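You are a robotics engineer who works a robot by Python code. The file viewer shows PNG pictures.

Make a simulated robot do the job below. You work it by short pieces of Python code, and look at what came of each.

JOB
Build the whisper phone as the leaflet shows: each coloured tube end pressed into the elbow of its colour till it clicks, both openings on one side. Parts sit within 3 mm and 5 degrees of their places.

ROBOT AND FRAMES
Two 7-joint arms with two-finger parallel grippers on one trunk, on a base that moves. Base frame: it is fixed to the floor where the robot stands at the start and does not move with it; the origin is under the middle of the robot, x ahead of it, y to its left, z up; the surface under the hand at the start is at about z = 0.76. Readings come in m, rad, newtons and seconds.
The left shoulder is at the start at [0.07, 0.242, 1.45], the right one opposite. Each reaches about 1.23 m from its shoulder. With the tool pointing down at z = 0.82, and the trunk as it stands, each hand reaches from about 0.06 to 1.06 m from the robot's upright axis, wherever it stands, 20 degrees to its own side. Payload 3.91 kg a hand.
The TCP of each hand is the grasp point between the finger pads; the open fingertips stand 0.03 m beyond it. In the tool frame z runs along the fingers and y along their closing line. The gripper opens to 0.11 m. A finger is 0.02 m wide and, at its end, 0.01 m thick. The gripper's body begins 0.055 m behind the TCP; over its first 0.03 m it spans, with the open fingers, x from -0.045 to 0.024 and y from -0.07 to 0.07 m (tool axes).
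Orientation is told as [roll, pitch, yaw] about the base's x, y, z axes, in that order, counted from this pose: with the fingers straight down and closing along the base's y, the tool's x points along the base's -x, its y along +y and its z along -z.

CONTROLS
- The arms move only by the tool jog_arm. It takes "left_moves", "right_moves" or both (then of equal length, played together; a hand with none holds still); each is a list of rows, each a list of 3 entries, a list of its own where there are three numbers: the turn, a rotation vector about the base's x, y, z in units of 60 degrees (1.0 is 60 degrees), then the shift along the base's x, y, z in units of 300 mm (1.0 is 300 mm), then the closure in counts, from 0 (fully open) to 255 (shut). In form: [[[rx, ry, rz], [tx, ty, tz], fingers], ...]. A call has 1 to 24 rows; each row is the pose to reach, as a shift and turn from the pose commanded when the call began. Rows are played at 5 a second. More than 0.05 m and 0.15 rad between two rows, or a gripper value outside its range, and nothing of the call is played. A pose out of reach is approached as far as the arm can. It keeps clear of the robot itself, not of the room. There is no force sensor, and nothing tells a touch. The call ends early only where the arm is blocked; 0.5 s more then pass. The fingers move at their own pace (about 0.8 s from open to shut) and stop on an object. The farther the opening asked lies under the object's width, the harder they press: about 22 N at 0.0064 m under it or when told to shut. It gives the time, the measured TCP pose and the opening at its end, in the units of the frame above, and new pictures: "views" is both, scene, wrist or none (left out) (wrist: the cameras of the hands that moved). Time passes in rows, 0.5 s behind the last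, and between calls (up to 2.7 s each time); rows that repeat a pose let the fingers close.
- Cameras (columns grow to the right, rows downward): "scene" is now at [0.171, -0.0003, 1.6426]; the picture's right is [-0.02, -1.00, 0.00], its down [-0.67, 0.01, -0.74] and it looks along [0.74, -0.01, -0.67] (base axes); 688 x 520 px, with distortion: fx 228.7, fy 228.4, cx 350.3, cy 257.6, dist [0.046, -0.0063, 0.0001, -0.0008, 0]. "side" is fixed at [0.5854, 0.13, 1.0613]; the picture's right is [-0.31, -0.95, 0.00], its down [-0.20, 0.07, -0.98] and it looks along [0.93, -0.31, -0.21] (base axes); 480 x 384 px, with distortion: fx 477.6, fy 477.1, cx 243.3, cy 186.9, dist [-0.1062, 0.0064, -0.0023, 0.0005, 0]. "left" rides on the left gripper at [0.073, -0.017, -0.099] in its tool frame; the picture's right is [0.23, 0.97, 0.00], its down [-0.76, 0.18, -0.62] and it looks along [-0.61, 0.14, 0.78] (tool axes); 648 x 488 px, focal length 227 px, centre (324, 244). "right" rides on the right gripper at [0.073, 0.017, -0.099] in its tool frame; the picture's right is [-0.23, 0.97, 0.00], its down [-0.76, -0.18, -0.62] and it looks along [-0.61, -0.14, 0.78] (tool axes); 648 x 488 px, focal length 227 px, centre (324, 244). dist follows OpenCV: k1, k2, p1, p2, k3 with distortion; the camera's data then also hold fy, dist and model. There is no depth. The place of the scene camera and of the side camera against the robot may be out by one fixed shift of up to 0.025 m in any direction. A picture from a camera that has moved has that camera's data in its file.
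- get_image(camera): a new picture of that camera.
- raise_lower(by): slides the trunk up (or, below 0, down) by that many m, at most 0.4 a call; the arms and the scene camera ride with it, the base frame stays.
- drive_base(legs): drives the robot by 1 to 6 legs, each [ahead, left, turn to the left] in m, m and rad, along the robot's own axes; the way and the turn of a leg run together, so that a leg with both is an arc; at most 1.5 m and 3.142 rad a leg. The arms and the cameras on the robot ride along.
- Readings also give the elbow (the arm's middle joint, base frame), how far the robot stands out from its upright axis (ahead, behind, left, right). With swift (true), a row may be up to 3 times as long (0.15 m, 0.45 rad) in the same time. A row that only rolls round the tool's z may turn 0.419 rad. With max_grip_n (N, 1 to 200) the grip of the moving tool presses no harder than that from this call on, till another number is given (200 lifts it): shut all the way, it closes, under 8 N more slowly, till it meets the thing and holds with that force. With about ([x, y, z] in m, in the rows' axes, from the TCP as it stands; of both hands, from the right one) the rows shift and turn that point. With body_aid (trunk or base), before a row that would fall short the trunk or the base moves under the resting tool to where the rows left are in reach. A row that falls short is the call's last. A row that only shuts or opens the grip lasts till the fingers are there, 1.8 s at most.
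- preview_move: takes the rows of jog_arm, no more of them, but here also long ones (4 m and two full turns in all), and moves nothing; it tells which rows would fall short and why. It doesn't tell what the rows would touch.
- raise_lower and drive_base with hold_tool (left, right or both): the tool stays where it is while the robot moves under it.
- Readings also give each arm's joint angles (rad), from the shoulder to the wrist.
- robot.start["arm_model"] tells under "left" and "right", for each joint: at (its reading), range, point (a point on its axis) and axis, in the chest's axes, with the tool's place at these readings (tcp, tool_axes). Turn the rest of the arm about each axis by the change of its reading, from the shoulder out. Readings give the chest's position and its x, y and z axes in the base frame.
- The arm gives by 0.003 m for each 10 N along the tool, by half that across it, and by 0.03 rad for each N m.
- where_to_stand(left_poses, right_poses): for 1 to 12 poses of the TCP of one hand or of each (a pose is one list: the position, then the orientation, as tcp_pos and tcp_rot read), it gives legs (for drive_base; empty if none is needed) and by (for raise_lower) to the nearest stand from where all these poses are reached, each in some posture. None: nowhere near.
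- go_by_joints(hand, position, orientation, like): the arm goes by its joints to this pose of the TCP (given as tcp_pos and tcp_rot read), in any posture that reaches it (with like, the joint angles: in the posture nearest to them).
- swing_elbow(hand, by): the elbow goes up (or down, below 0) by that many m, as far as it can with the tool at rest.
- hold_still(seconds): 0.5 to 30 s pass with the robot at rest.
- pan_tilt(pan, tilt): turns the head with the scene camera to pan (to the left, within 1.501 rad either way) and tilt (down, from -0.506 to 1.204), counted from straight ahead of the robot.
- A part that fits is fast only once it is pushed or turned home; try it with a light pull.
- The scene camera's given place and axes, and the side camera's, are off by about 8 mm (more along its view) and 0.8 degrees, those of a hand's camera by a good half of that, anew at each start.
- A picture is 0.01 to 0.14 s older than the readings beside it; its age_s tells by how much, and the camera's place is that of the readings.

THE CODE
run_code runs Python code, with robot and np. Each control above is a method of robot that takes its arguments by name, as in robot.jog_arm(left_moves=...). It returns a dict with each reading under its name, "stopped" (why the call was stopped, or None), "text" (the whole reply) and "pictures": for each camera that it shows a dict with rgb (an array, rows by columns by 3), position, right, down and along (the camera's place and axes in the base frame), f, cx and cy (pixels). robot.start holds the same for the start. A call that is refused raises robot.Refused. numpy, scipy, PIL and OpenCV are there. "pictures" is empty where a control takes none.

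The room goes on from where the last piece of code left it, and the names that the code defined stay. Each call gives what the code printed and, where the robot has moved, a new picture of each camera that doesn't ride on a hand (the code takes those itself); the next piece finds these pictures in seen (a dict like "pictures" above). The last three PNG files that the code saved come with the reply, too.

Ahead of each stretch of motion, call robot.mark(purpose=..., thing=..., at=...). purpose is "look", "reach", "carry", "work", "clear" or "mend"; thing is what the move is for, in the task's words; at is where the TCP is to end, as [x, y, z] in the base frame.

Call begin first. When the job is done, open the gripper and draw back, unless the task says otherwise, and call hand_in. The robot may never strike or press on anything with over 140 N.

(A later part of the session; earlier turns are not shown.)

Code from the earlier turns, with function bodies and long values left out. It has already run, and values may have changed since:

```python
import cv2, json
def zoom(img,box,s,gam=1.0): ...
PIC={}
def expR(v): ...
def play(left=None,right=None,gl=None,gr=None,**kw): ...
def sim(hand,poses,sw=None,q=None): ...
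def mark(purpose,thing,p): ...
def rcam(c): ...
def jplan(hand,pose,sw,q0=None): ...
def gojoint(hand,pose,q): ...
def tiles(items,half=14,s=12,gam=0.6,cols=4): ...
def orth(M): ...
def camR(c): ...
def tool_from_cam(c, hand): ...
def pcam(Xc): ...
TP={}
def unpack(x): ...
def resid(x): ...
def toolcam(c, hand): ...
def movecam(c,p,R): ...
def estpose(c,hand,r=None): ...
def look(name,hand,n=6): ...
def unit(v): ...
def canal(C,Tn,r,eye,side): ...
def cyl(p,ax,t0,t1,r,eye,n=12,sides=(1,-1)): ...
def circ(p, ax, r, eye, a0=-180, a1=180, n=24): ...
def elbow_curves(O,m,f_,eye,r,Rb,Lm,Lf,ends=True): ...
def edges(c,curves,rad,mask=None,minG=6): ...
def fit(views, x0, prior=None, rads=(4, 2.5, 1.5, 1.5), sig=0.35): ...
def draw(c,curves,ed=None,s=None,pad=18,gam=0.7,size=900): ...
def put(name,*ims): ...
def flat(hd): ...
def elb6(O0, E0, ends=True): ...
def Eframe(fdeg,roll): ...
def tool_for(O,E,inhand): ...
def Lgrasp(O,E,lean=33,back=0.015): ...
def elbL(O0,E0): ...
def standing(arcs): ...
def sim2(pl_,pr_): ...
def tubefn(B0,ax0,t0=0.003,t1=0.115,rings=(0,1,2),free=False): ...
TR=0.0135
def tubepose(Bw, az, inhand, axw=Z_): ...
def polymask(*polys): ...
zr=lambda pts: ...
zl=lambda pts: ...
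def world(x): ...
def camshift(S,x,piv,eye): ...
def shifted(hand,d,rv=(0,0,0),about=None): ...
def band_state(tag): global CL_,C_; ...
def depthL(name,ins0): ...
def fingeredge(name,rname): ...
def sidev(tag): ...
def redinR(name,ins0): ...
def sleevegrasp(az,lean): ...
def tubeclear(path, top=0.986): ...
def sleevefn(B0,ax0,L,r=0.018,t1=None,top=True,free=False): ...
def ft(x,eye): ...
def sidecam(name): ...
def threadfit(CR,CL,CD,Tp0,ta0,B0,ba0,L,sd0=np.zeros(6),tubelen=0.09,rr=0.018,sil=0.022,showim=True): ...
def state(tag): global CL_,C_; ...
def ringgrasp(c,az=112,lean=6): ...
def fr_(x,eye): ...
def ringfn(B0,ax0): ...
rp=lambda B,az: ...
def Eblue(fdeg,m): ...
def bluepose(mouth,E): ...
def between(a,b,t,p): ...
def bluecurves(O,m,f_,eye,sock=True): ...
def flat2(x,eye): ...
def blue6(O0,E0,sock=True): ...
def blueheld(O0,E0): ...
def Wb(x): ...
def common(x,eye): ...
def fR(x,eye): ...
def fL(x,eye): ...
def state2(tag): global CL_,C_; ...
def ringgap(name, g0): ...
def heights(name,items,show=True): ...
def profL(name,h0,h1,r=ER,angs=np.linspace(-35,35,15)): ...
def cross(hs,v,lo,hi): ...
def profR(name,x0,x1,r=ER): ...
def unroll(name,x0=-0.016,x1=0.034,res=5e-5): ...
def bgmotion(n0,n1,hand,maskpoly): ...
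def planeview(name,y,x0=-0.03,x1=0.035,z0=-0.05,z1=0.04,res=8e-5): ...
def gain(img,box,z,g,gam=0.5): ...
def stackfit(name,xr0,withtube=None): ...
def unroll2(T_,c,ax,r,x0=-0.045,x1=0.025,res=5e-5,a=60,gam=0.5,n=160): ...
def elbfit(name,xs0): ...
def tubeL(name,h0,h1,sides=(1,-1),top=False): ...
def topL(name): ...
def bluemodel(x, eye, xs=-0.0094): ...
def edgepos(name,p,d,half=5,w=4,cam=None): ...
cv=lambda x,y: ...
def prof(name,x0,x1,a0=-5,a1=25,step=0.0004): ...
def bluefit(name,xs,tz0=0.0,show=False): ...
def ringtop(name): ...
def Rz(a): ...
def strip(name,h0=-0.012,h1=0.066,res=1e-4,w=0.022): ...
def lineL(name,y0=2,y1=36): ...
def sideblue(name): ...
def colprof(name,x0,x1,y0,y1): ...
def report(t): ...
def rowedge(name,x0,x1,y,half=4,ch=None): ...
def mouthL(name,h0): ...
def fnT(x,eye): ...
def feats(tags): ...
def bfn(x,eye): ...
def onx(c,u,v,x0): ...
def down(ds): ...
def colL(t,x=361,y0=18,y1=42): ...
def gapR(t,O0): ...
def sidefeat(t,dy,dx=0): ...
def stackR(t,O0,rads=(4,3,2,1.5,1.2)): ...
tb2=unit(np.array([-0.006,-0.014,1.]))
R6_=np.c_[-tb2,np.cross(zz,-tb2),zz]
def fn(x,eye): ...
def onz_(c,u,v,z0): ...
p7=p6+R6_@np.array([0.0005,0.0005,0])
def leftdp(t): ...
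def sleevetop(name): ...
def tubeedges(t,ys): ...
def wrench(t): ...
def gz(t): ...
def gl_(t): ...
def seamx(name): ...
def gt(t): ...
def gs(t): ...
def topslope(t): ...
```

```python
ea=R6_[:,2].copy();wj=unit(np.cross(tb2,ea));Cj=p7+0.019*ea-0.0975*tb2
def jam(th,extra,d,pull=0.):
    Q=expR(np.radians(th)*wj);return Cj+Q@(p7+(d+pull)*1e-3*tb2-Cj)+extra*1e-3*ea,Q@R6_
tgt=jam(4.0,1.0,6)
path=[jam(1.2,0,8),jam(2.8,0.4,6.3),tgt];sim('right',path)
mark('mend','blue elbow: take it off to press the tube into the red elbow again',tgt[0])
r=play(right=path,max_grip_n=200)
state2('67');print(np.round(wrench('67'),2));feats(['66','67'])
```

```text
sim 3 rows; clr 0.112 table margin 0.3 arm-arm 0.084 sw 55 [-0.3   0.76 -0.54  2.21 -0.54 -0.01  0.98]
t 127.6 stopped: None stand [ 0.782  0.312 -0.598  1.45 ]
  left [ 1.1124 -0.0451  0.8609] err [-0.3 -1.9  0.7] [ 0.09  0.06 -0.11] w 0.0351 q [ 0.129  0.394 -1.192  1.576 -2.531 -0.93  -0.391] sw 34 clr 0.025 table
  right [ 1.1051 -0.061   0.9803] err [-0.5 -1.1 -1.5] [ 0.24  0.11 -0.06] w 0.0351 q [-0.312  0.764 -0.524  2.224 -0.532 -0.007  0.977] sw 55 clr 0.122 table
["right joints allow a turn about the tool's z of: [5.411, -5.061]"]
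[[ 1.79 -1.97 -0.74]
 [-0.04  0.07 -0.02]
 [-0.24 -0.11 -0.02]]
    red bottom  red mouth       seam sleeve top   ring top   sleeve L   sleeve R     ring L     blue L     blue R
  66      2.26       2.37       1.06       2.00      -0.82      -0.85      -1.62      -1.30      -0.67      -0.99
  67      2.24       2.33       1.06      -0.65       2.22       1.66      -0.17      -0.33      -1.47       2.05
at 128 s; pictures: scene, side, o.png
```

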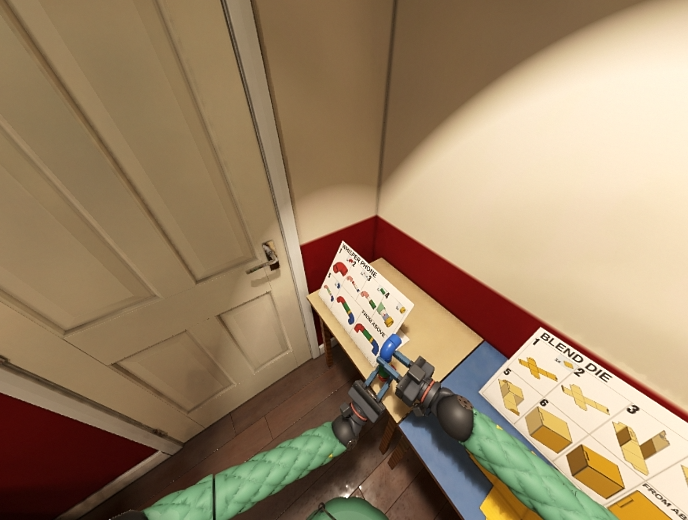

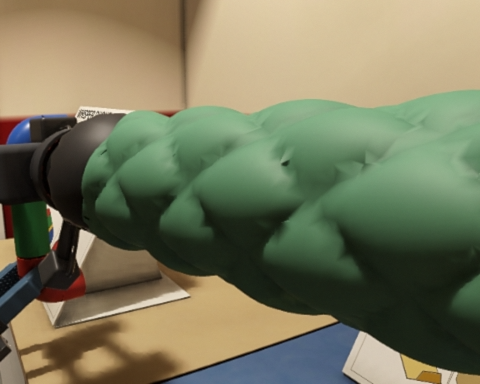

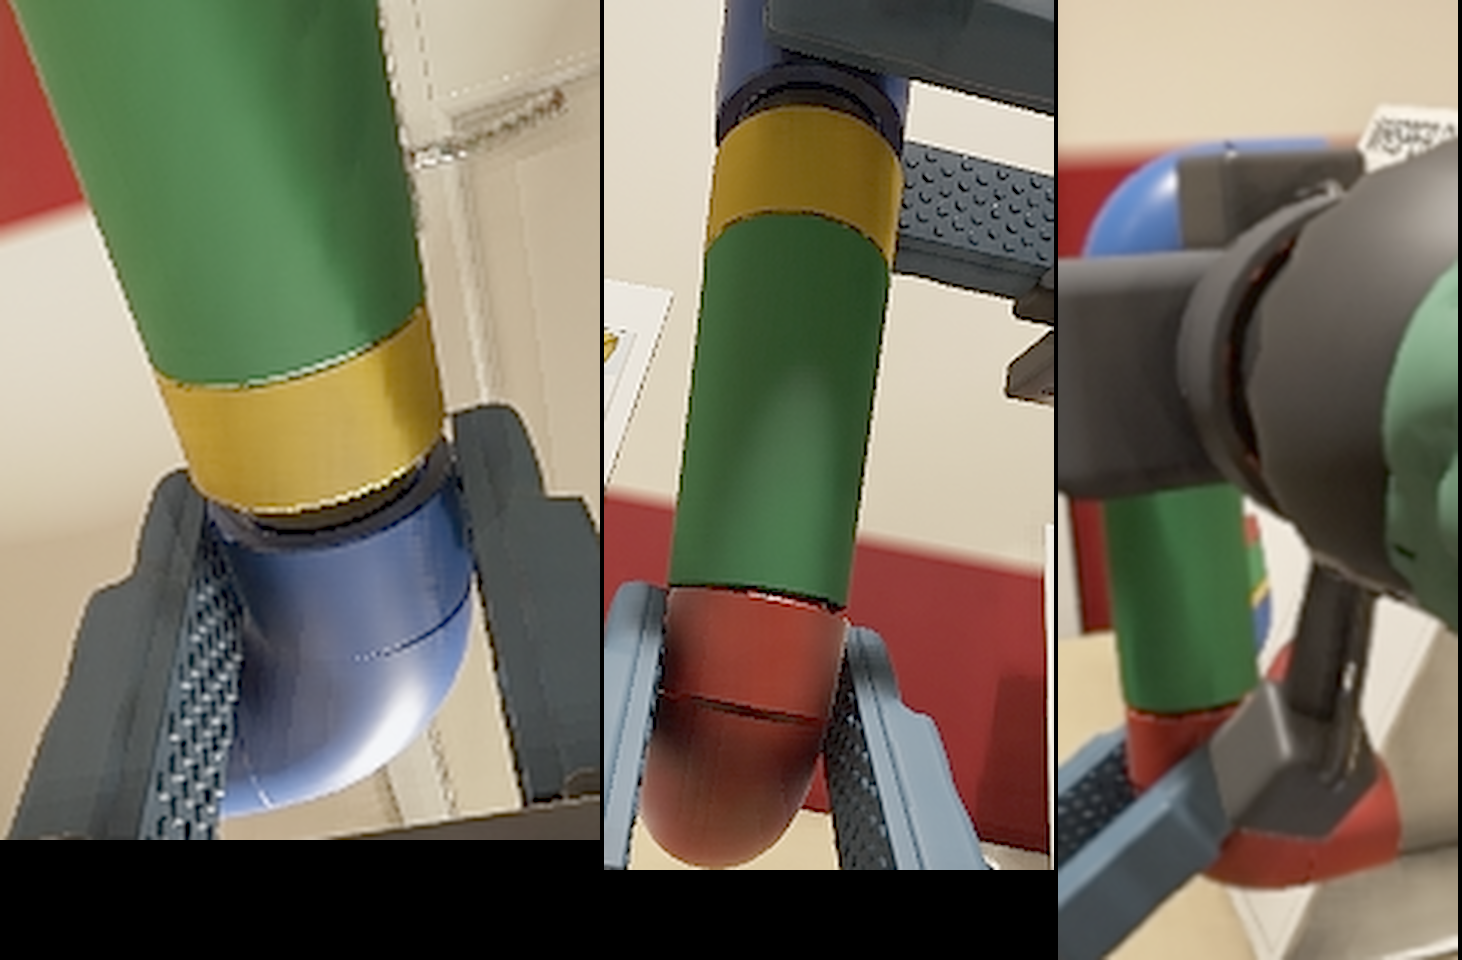

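```python
r=play(right=[jam(5.1,1.8,6)])
look('R68','right');look('L68','left');print(np.round(wrench('68'),2));feats(['66','67','68']);print(ringtop('R67'),ringtop('R68'),seamx('R68'))
put('o.png',zoom(PIC['R68']['f32'],(240,90,390,300),4,0.55),zoom(PIC['L68']['f32'],(280,0,430,290),3,0.55))
```

```text
t 128.2 stopped: None stand [ 0.782  0.31  -0.598  1.45 ]
  left [ 1.1127 -0.0452  0.8604] err [-0.  -2.   0.2] [0.1  0.32 0.17] w 0.0351 q [ 0.127  0.393 -1.192  1.576 -2.529 -0.932 -0.391] sw 33 clr 0.023 table
  right [ 1.107  -0.061   0.9816] err [-1.4 -1.6 -0.5] [ 0.19 -0.04 -0.07] w 0.0351 q [-0.291  0.784 -0.55   2.229 -0.525 -0.038  0.981] sw 56 clr 0.122 table
["right joints allow a turn about the tool's z of: [4.189, -5.061]"]
[[ 2.96 -2.58 -3.34]
 [-0.09  0.18  0.01]
 [-0.35 -0.12  0.01]]
    red bottom  red mouth       seam sleeve top   ring top   sleeve L   sleeve R     ring L     blue L     blue R
  66      2.26       2.37       1.06       2.00      -0.82      -0.85      -1.62      -1.30      -0.67      -0.99
  67      2.24       2.33       1.06      -0.65       2.22       1.66      -0.17      -0.33      -1.47       2.05
  68      2.25       2.33       1.06      -1.36       2.08       1.55       0.77      -1.50       0.93       2.04
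16.149999999999938 15.799999999999939 -9.650000000000027
at 128 s; pictures: scene, side, o.png
```

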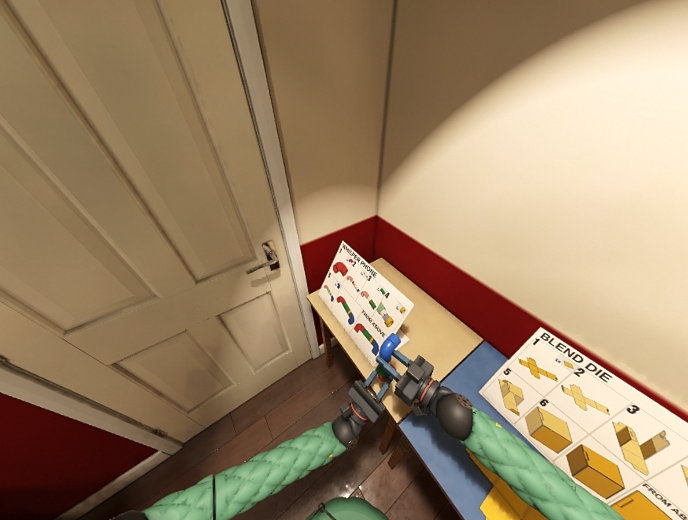

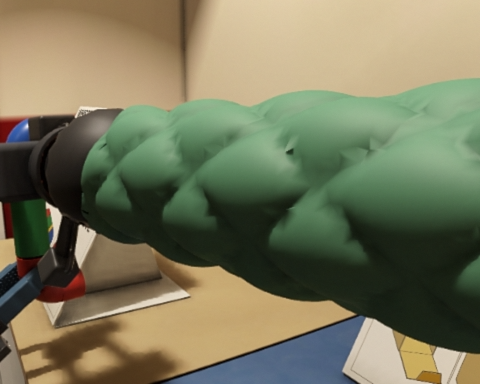

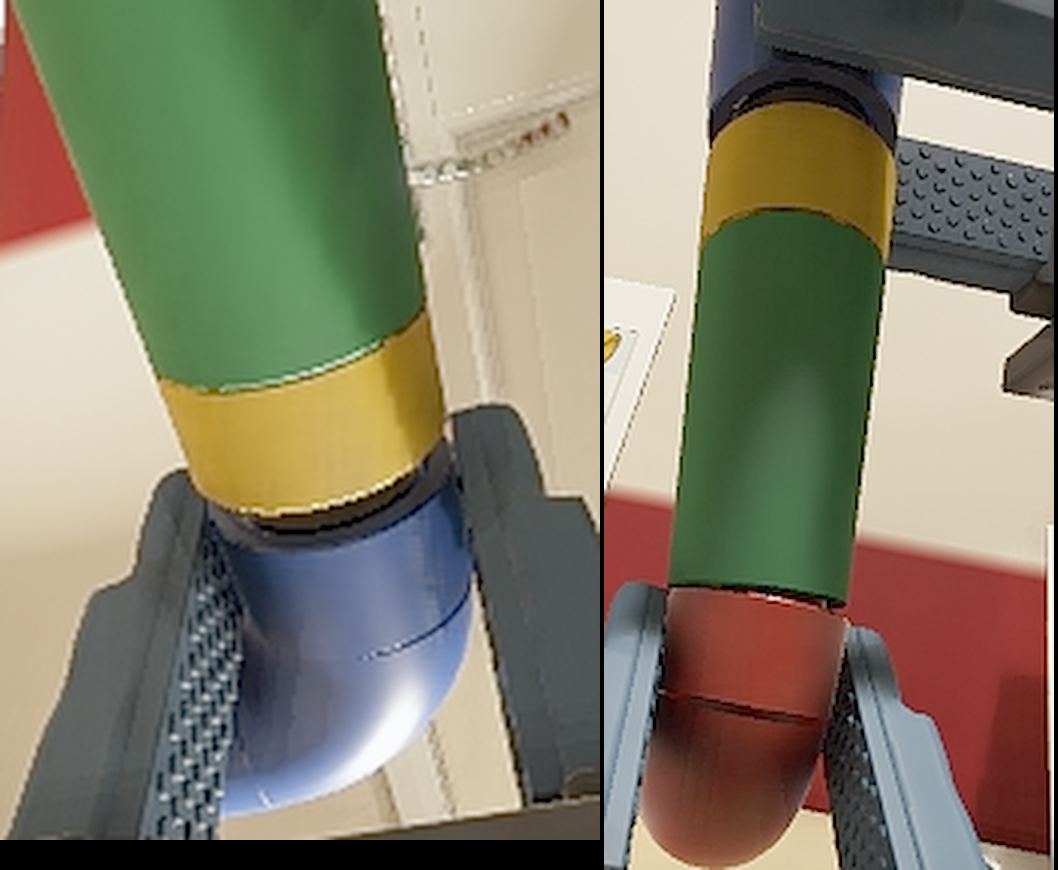

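```python
r=play(right=[jam(6.2,3.4,6,1.0)])
look('R69','right');look('L69','left');print(np.round(wrench('69'),2));feats(['66','68','69']);print(ringtop('R69'),seamx('R69'))
put('o.png',zoom(PIC['R69']['f32'],(240,90,390,300),4,0.55),zoom(PIC['L69']['f32'],(280,0,430,290),3,0.55))
```

```text
t 128.8 stopped: None stand [ 0.782  0.31  -0.598  1.45 ]
  left [ 1.1143 -0.0436  0.8595] err [ 1.6 -0.4 -0.7] [-0.24  0.61  0.19] w 0.0351 q [ 0.127  0.393 -1.19   1.576 -2.525 -0.935 -0.387] sw 33 clr 0.024 table
  right [ 1.1115 -0.0593  0.9818] err [-0.6 -0.6 -1.5] [-0.23  0.28 -0.11] w 0.0351 q [-0.262  0.803 -0.585  2.236 -0.518 -0.079  0.981] sw 57 clr 0.125 table
["right joints allow a turn about the tool's z of: [4.189, -5.061]"]
[[ 7.17  0.52 -0.65]
 [-0.13  0.28  0.  ]
 [-0.08 -0.44  0.  ]]
    red bottom  red mouth       seam sleeve top   ring top   sleeve L   sleeve R     ring L     blue L     blue R
  66      2.26       2.37       1.06       2.00      -0.82      -0.85      -1.62      -1.30      -0.67      -0.99
  68      2.25       2.33       1.06      -1.36       2.08       1.55       0.77      -1.50       0.93       2.04
  69      2.25       2.33       1.06      -2.24       0.79      -0.41       2.03      -2.03      -2.13       2.36
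15.599999999999943 -9.650000000000027
at 129 s; pictures: scene, side, o.png
```

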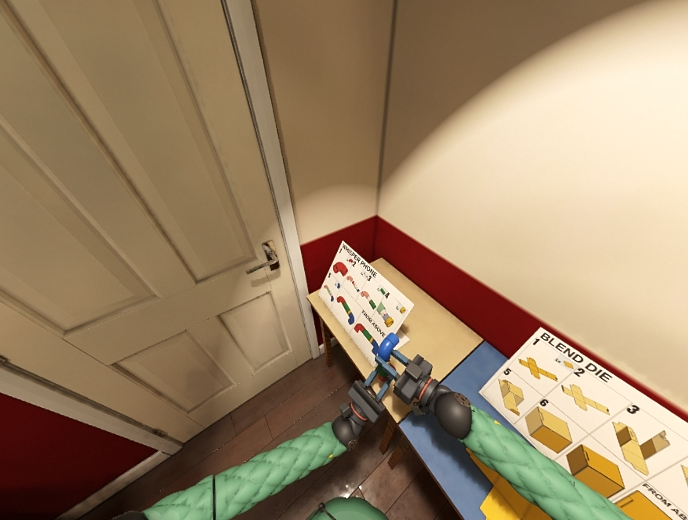

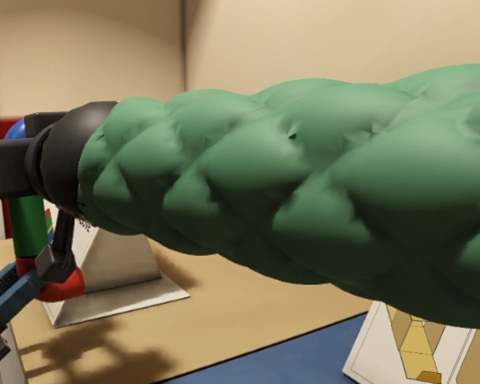

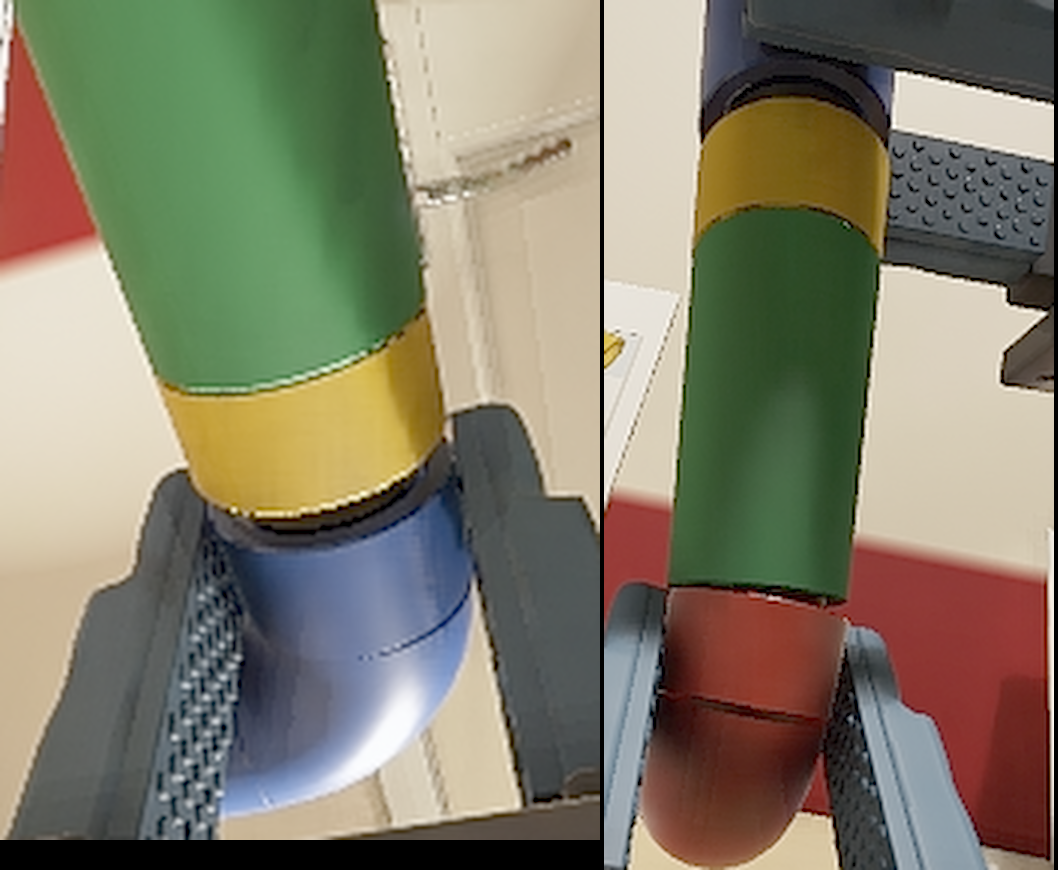

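```python
r=play(right=[jam(6.5,3.3,6,3.0),jam(6.8,3.2,6,5.5),jam(7.0,3.2,6,7.5)])
look('R70','right');look('L70','left');print(np.round(wrench('70'),2));feats(['66','69','70']);print(ringtop('R70'),seamx('R70'))
put('o.png',zoom(PIC['R70']['f32'],(240,90,390,300),4,0.55),zoom(PIC['L70']['f32'],(280,0,430,290),3,0.55))
```

```text
t 129.9 stopped: None stand [ 0.782  0.312 -0.598  1.448]
  left [ 1.1139 -0.0435  0.8598] err [ 1.2 -0.3 -0.4] [-0.23  0.55  0.03] w 0.0351 q [ 0.127  0.393 -1.19   1.578 -2.525 -0.934 -0.387] sw 33 clr 0.024 table
  right [ 1.1139 -0.0569  0.9891] err [-0.1  1.5 -0.7] [ 0.3  -0.02 -0.03] w 0.0351 q [-0.227  0.834 -0.623  2.253 -0.606 -0.117  1.101] sw 59 clr 0.128 leaf
["right joints allow a turn about the tool's z of: [4.189, -5.061]"]
[[ 5.01  1.34  1.51]
 [-0.12  0.34 -0.  ]
 [ 0.02 -0.17 -0.  ]]
    red bottom  red mouth       seam sleeve top   ring top   sleeve L   sleeve R     ring L     blue L     blue R
  66      2.26       2.37       1.06       2.00      -0.82      -0.85      -1.62      -1.30      -0.67      -0.99
  69      2.25       2.33       1.06      -2.24       0.79      -0.41       2.03      -2.03      -2.13       2.36
  70      2.27      -0.87       0.97      -2.31      -0.33       0.27       2.10      -2.01       1.82      -1.97
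6.0 -9.650000000000027
at 130 s; pictures: scene, side, o.png
```

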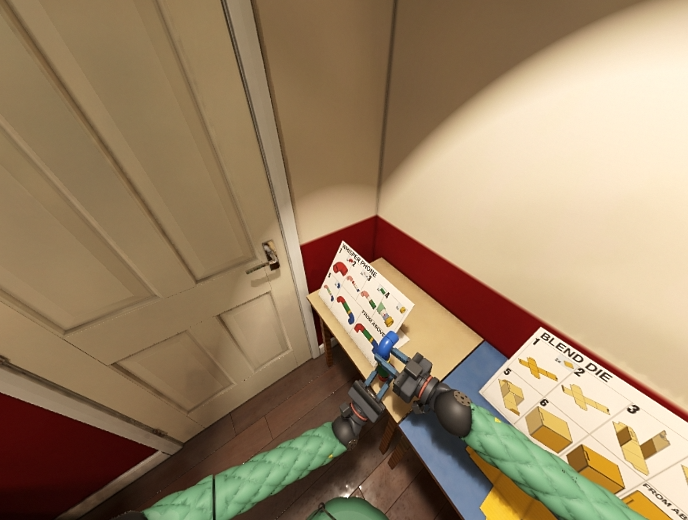

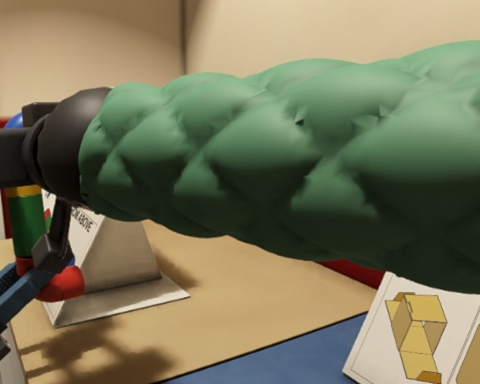

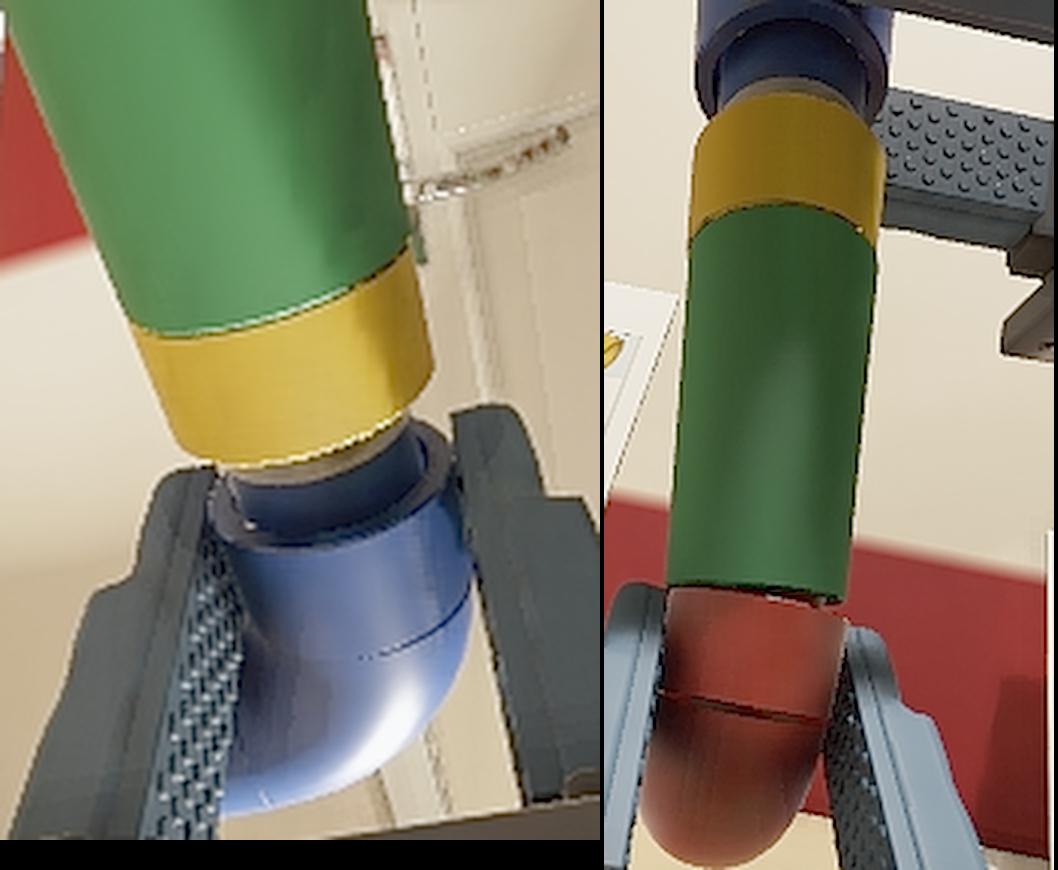

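```python
ey=R6_[:,1].copy()
pF=p7+0.029*tb2-0.025*ey+0.027*ea
path=[jam(5.5,1.8,13.5),jam(2.5,0.3,14),jam(0,0,15.5),jam(0,0,22),jam(0,0,29),(p7+0.031*tb2-0.005*ey+0.005*ea,R6_),(p7+0.031*tb2-0.019*ey+0.020*ea,R6_),(pF,R6_)]
sim('right',path)
mark('mend','tube: press its red end into the red elbow again',pF)
r=play(right=path)
state2('71');print(np.round(wrench('71'),2));feats(['66','71'])
put('a.png',zoom(PIC['R71']['f32'],(240,60,480,300),4,0.55))
```

```text
sim 8 rows; clr 0.102 leaf margin 0.27 arm-arm 0.087 sw 52 [-0.26  0.73 -0.5   2.2  -0.64  0.04  1.12]
t 131.9 stopped: None stand [ 0.782  0.312 -0.598  1.448]
  left [ 1.1125 -0.0446  0.8595] err [-0.2 -1.4 -0.7] [ 0.11 -0.06 -0.01] w 0.0351 q [ 0.129  0.394 -1.192  1.578 -2.532 -0.93  -0.393] sw 34 clr 0.024 table
  right [ 1.1273 -0.0819  1.0027] err [-1.2 -0.6 -0.9] [0.08 0.14 0.03] w 0.0351 q [-0.276  0.735 -0.483  2.206 -0.621  0.044  1.091] sw 53 clr 0.106 leaf
["right joints allow a turn about the tool's z of: [3.84, -4.887]"]
[[-0.44 -0.68 -0.36]
 [-0.01  0.01  0.  ]
 [-0.08  0.05  0.  ]]
    red bottom  red mouth       seam sleeve top   ring top   sleeve L   sleeve R     ring L     blue L     blue R
  66      2.26       2.37       1.06       2.00      -0.82      -0.85      -1.62      -1.30      -0.67      -0.99
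  71      2.28       1.72       1.02       1.39       2.26      -2.22      -2.37      -2.11      -2.29       1.79
at 132 s; pictures: scene, side, o.png, a.png
```

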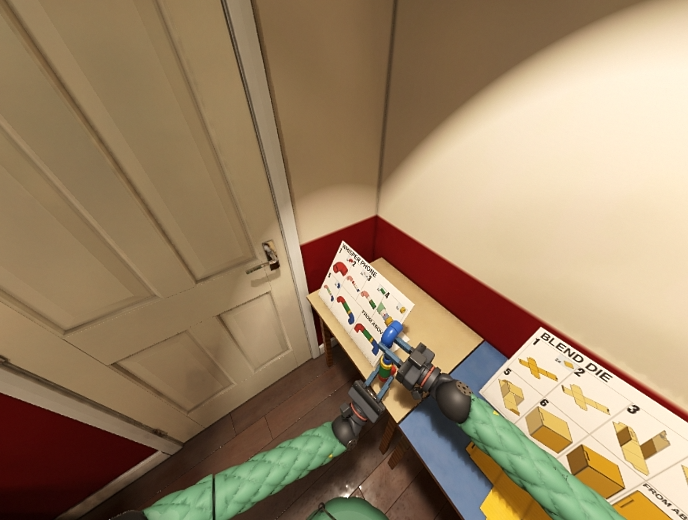

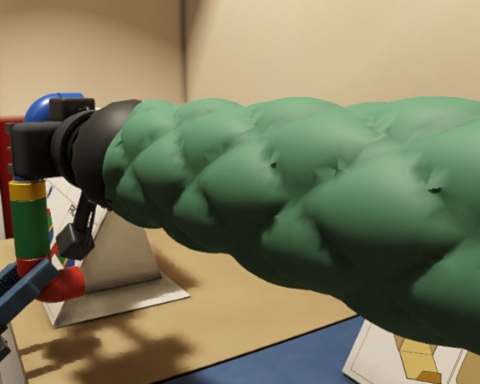

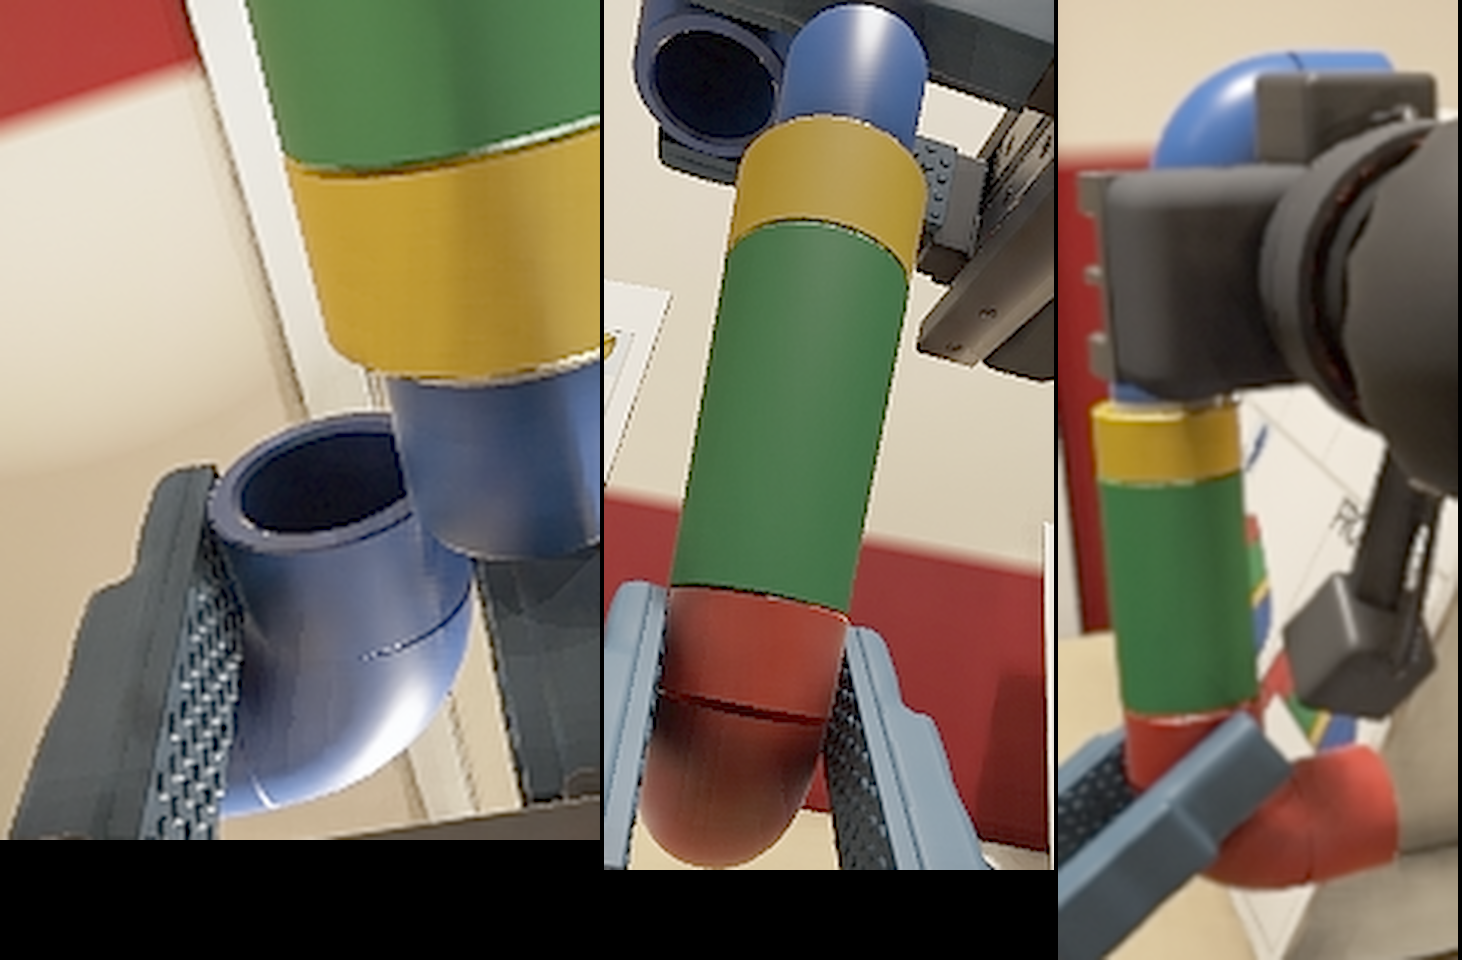

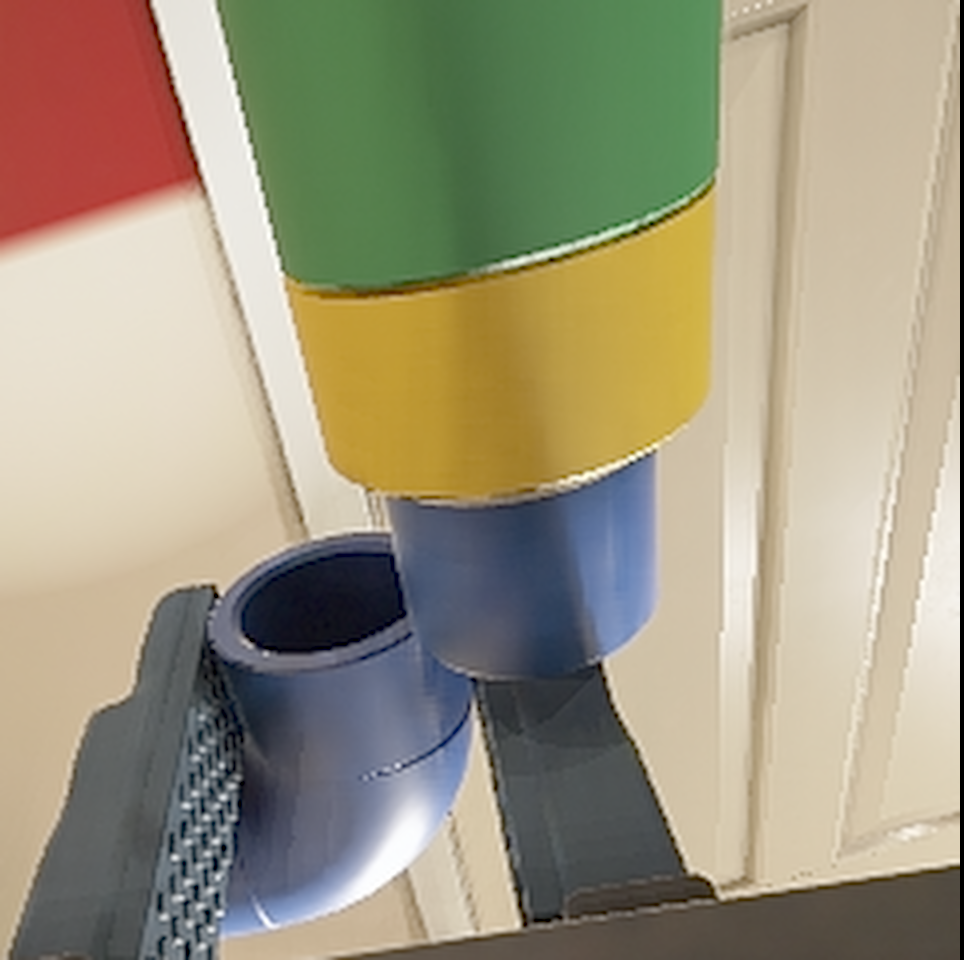

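```python
def tubeR(t,x0,c0=(0.0255,-0.008),show=True):
    T_=toolcam(PIC['R'+t],'right')
    def fn(x,eye):
        ax=unit(np.array([1.,x[3],x[4]]));c=np.array([x0+x[0],c0[0]+x[1],c0[1]+x[2]])
        return circ(c+0.0003*ax,ax,TR,eye,-70,70,16)+cyl(c,ax,0.002,0.012,TR,eye,8)
    x,ED=fit([(T_,fn,None)],[0,0,0,0.005,0],prior=[.004,.003,.003,.005,.005],rads=(5,3,2,1.5))
    print('tube top in tool (mm)',np.round((np.array([x0,*c0])+x[:3])*1e3,2))
    return np.array([x0,*c0])+x[:3],draw(T_,fn(x,T_['position']),ED[0],s=6,pad=12,gam=0.6)
c71,im=tubeR('71',0.017)
def tubeLe(t,ys=(22,26,30),yr=(26,32,38)):
    return np.round([edgepos('L'+t,(344-0.17*(y-15),y),(1,0.17),3,2) for y in ys],2),np.round([edgepos('L'+t,(389.5-0.17*(y-25),y),(1,0.17),3,2) for y in yr],2)
for t in ['28','71']: print(t,tubeLe(t))
put('a.png',im,gt('28'),gt('71'))
```

```text
fit n 37 rms px 0.26 x(mm) [ 0.19 -0.33  0.65  4.78 -2.49] sd [0.2  0.06 0.24 4.52 4.92]
tube top in tool (mm) [17.19 25.17 -7.35]
28 (array([-0.43, -0.45, -0.51]), array([0.62, 0.52, 0.13]))
71 (array([-2.33, -2.34, -2.34]), array([ 1.63, -2.11, -2.17]))
at 132 s; pictures: a.png
```

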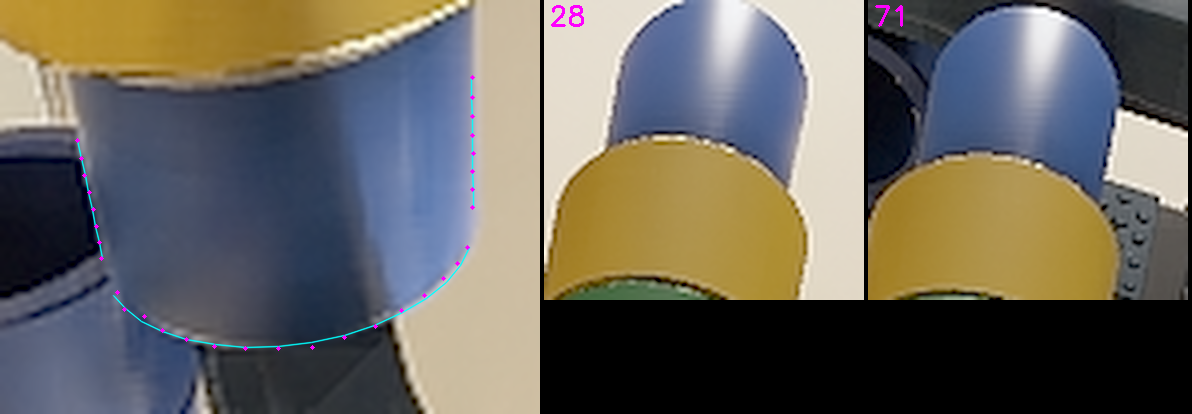

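```python
def pf(d,da=0.): return (pF-d*1e-3*tb2+da*1e-3*ea,R6_)
path=[pf(4),pf(7.3),pf(8.3,-1.0),pf(10,-1.3),pf(12.5,-1.3),pf(15.5,-1.3),pf(18,-1.3),pf(20,-1.3),pf(20,-1.3)]
mark('work','tube: press its red end home till it clicks',path[-1][0])
r=play(right=path)
state2('72');print(np.round(wrench('72'),2));feats(['66','71','72'])
c72,im=tubeR('72',0.0105,(0.025,-0.007))
put('a.png',im,gt('71'),gt('72'))
```

```text
t 133.9 stopped: None stand [ 0.782  0.312 -0.598  1.448]
  left [ 1.1127 -0.0423  0.8553] err [ 0.   0.9 -4.9] [ 0.74 -0.    0.12] w 0.0351 q [ 0.126  0.396 -1.194  1.574 -2.531 -0.927 -0.394] sw 34 clr 0.023 table
  right [ 1.1264 -0.0809  0.9897] err [-0.9  0.4  6.1] [1.01 0.49 0.09] w 0.0351 q [-0.288  0.717 -0.476  2.182 -0.614  0.07   1.086] sw 52 clr 0.104 leaf
["right joints allow a turn about the tool's z of: [3.84, -4.712]"]
[[ 4.00e-02  1.10e-01 -2.41e+01]
 [ 2.00e-02 -1.00e-02  2.00e-02]
 [ 3.00e-02 -2.00e-02  2.00e-02]]
    red bottom  red mouth       seam sleeve top   ring top   sleeve L   sleeve R     ring L     blue L     blue R
  66      2.26       2.37       1.06       2.00      -0.82      -0.85      -1.62      -1.30      -0.67      -0.99
  71      2.28       1.72       1.02       1.39       2.26      -2.22      -2.37      -2.11      -2.29       1.79
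  72      2.27       1.85       1.17       1.43       2.26      -1.68      -2.09      -2.17       2.33      -2.23
fit n 37 rms px 0.29 x(mm) [-0.9  -0.11  1.58  5.52 -1.73] sd [0.28 0.06 0.3  4.66 4.91]
tube top in tool (mm) [ 9.6  24.89 -5.42]
at 134 s; pictures: scene, side, o.png, a.png
```

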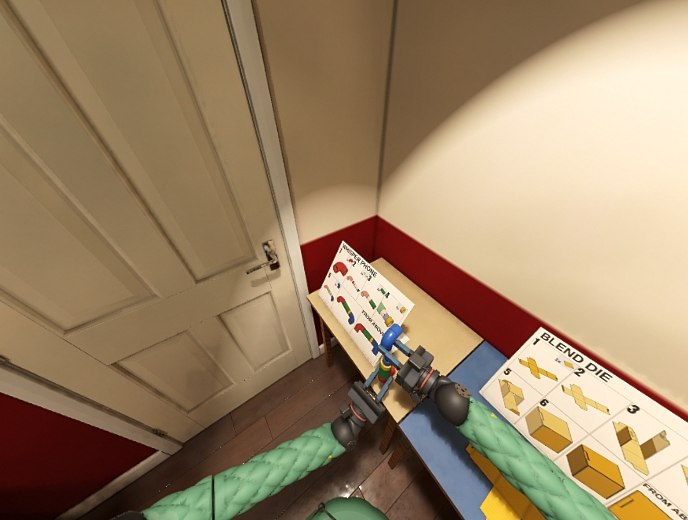

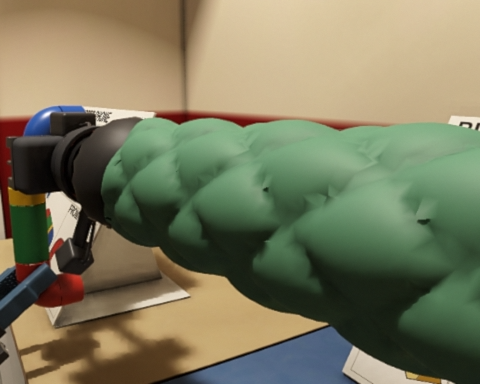

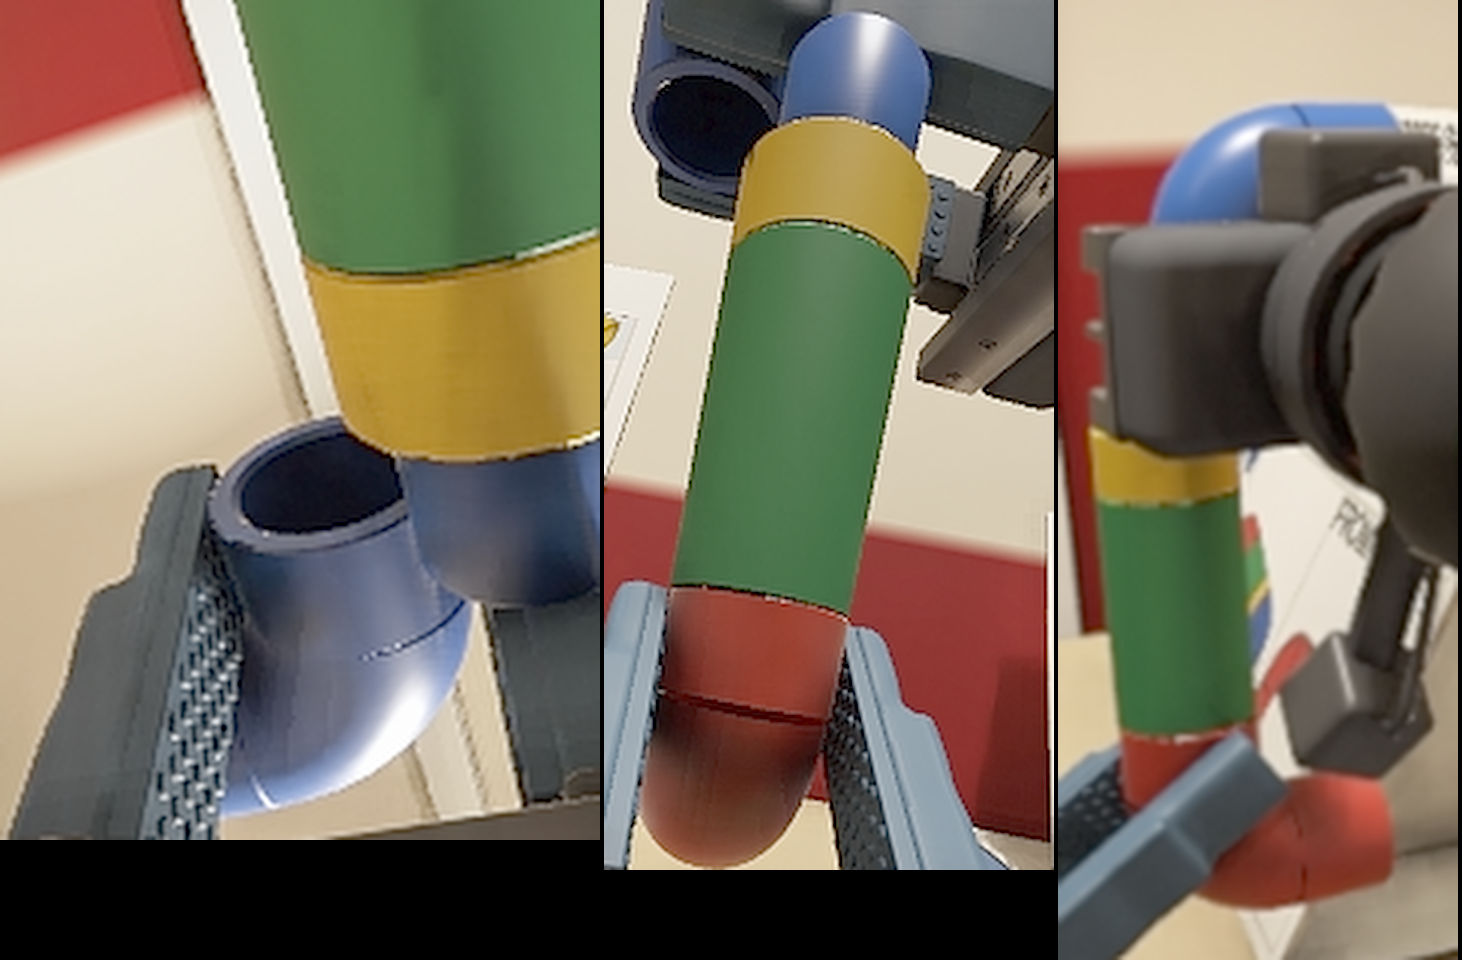

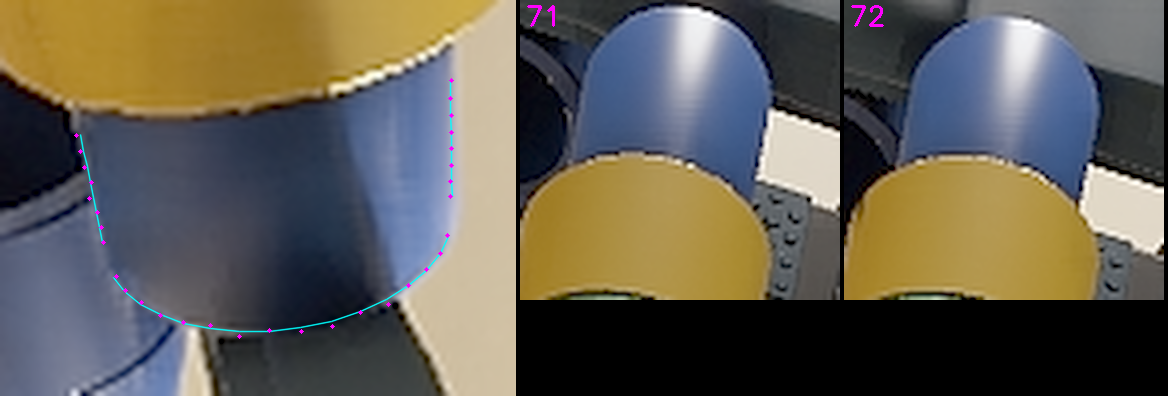

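```python
pA=p7+0.026*tb2
path=[pf(15,-1.3),pf(8,-1.3),pf(2,-1),(p7+0.029*tb2-0.016*ey+0.017*ea,R6_),(p7+0.028*tb2-0.004*ey+0.004*ea,R6_),(pA,R6_)]
mark('carry','blue elbow onto the blue tube end',p7)
r=play(right=path)
state2('73');print(np.round(wrench('73'),2));feats(['66','72','73'])
c73,im=tubeR('73',0.0165,(0.0,0.019))
put('a.png',im,gt('72'),gt('73'))
```

```text
t 135.6 stopped: None stand [ 0.782  0.313 -0.597  1.448]
  left [ 1.1122 -0.0451  0.8602] err [-0.5 -1.9 -0. ] [0.1  0.   0.03] w 0.0351 q [ 0.129  0.394 -1.192  1.576 -2.531 -0.93  -0.393] sw 34 clr 0.024 table
  right [ 1.0983 -0.0635  1.0007] err [ 1.  -1.9 -0. ] [0.13 0.12 0.03] w 0.0351 q [-0.374  0.719 -0.44   2.243 -0.623  0.068  1.045] sw 52 clr 0.132 table
["right joints allow a turn about the tool's z of: [3.84, -4.712]"]
[[ 1.28  0.06 -0.42]
 [-0.01 -0.03 -0.01]
 [-0.   -0.15 -0.01]]
    red bottom  red mouth       seam sleeve top   ring top   sleeve L   sleeve R     ring L     blue L     blue R
  66      2.26       2.37       1.06       2.00      -0.82      -0.85      -1.62      -1.30      -0.67      -0.99
  72      2.27       1.85       1.17       1.43       2.26      -1.68      -2.09      -2.17       2.33      -2.23
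  73      2.28       1.84       1.17       1.49       2.27      -1.66      -2.11      -1.96      -0.18      -1.98
fit n 37 rms px 0.23 x(mm) [-1.38  0.01  1.87  2.58 -0.72] sd [0.26 0.09 0.43 4.63 4.93]
tube top in tool (mm) [1.512e+01 1.000e-02 2.087e+01]
at 136 s; pictures: scene, side, o.png, a.png
```

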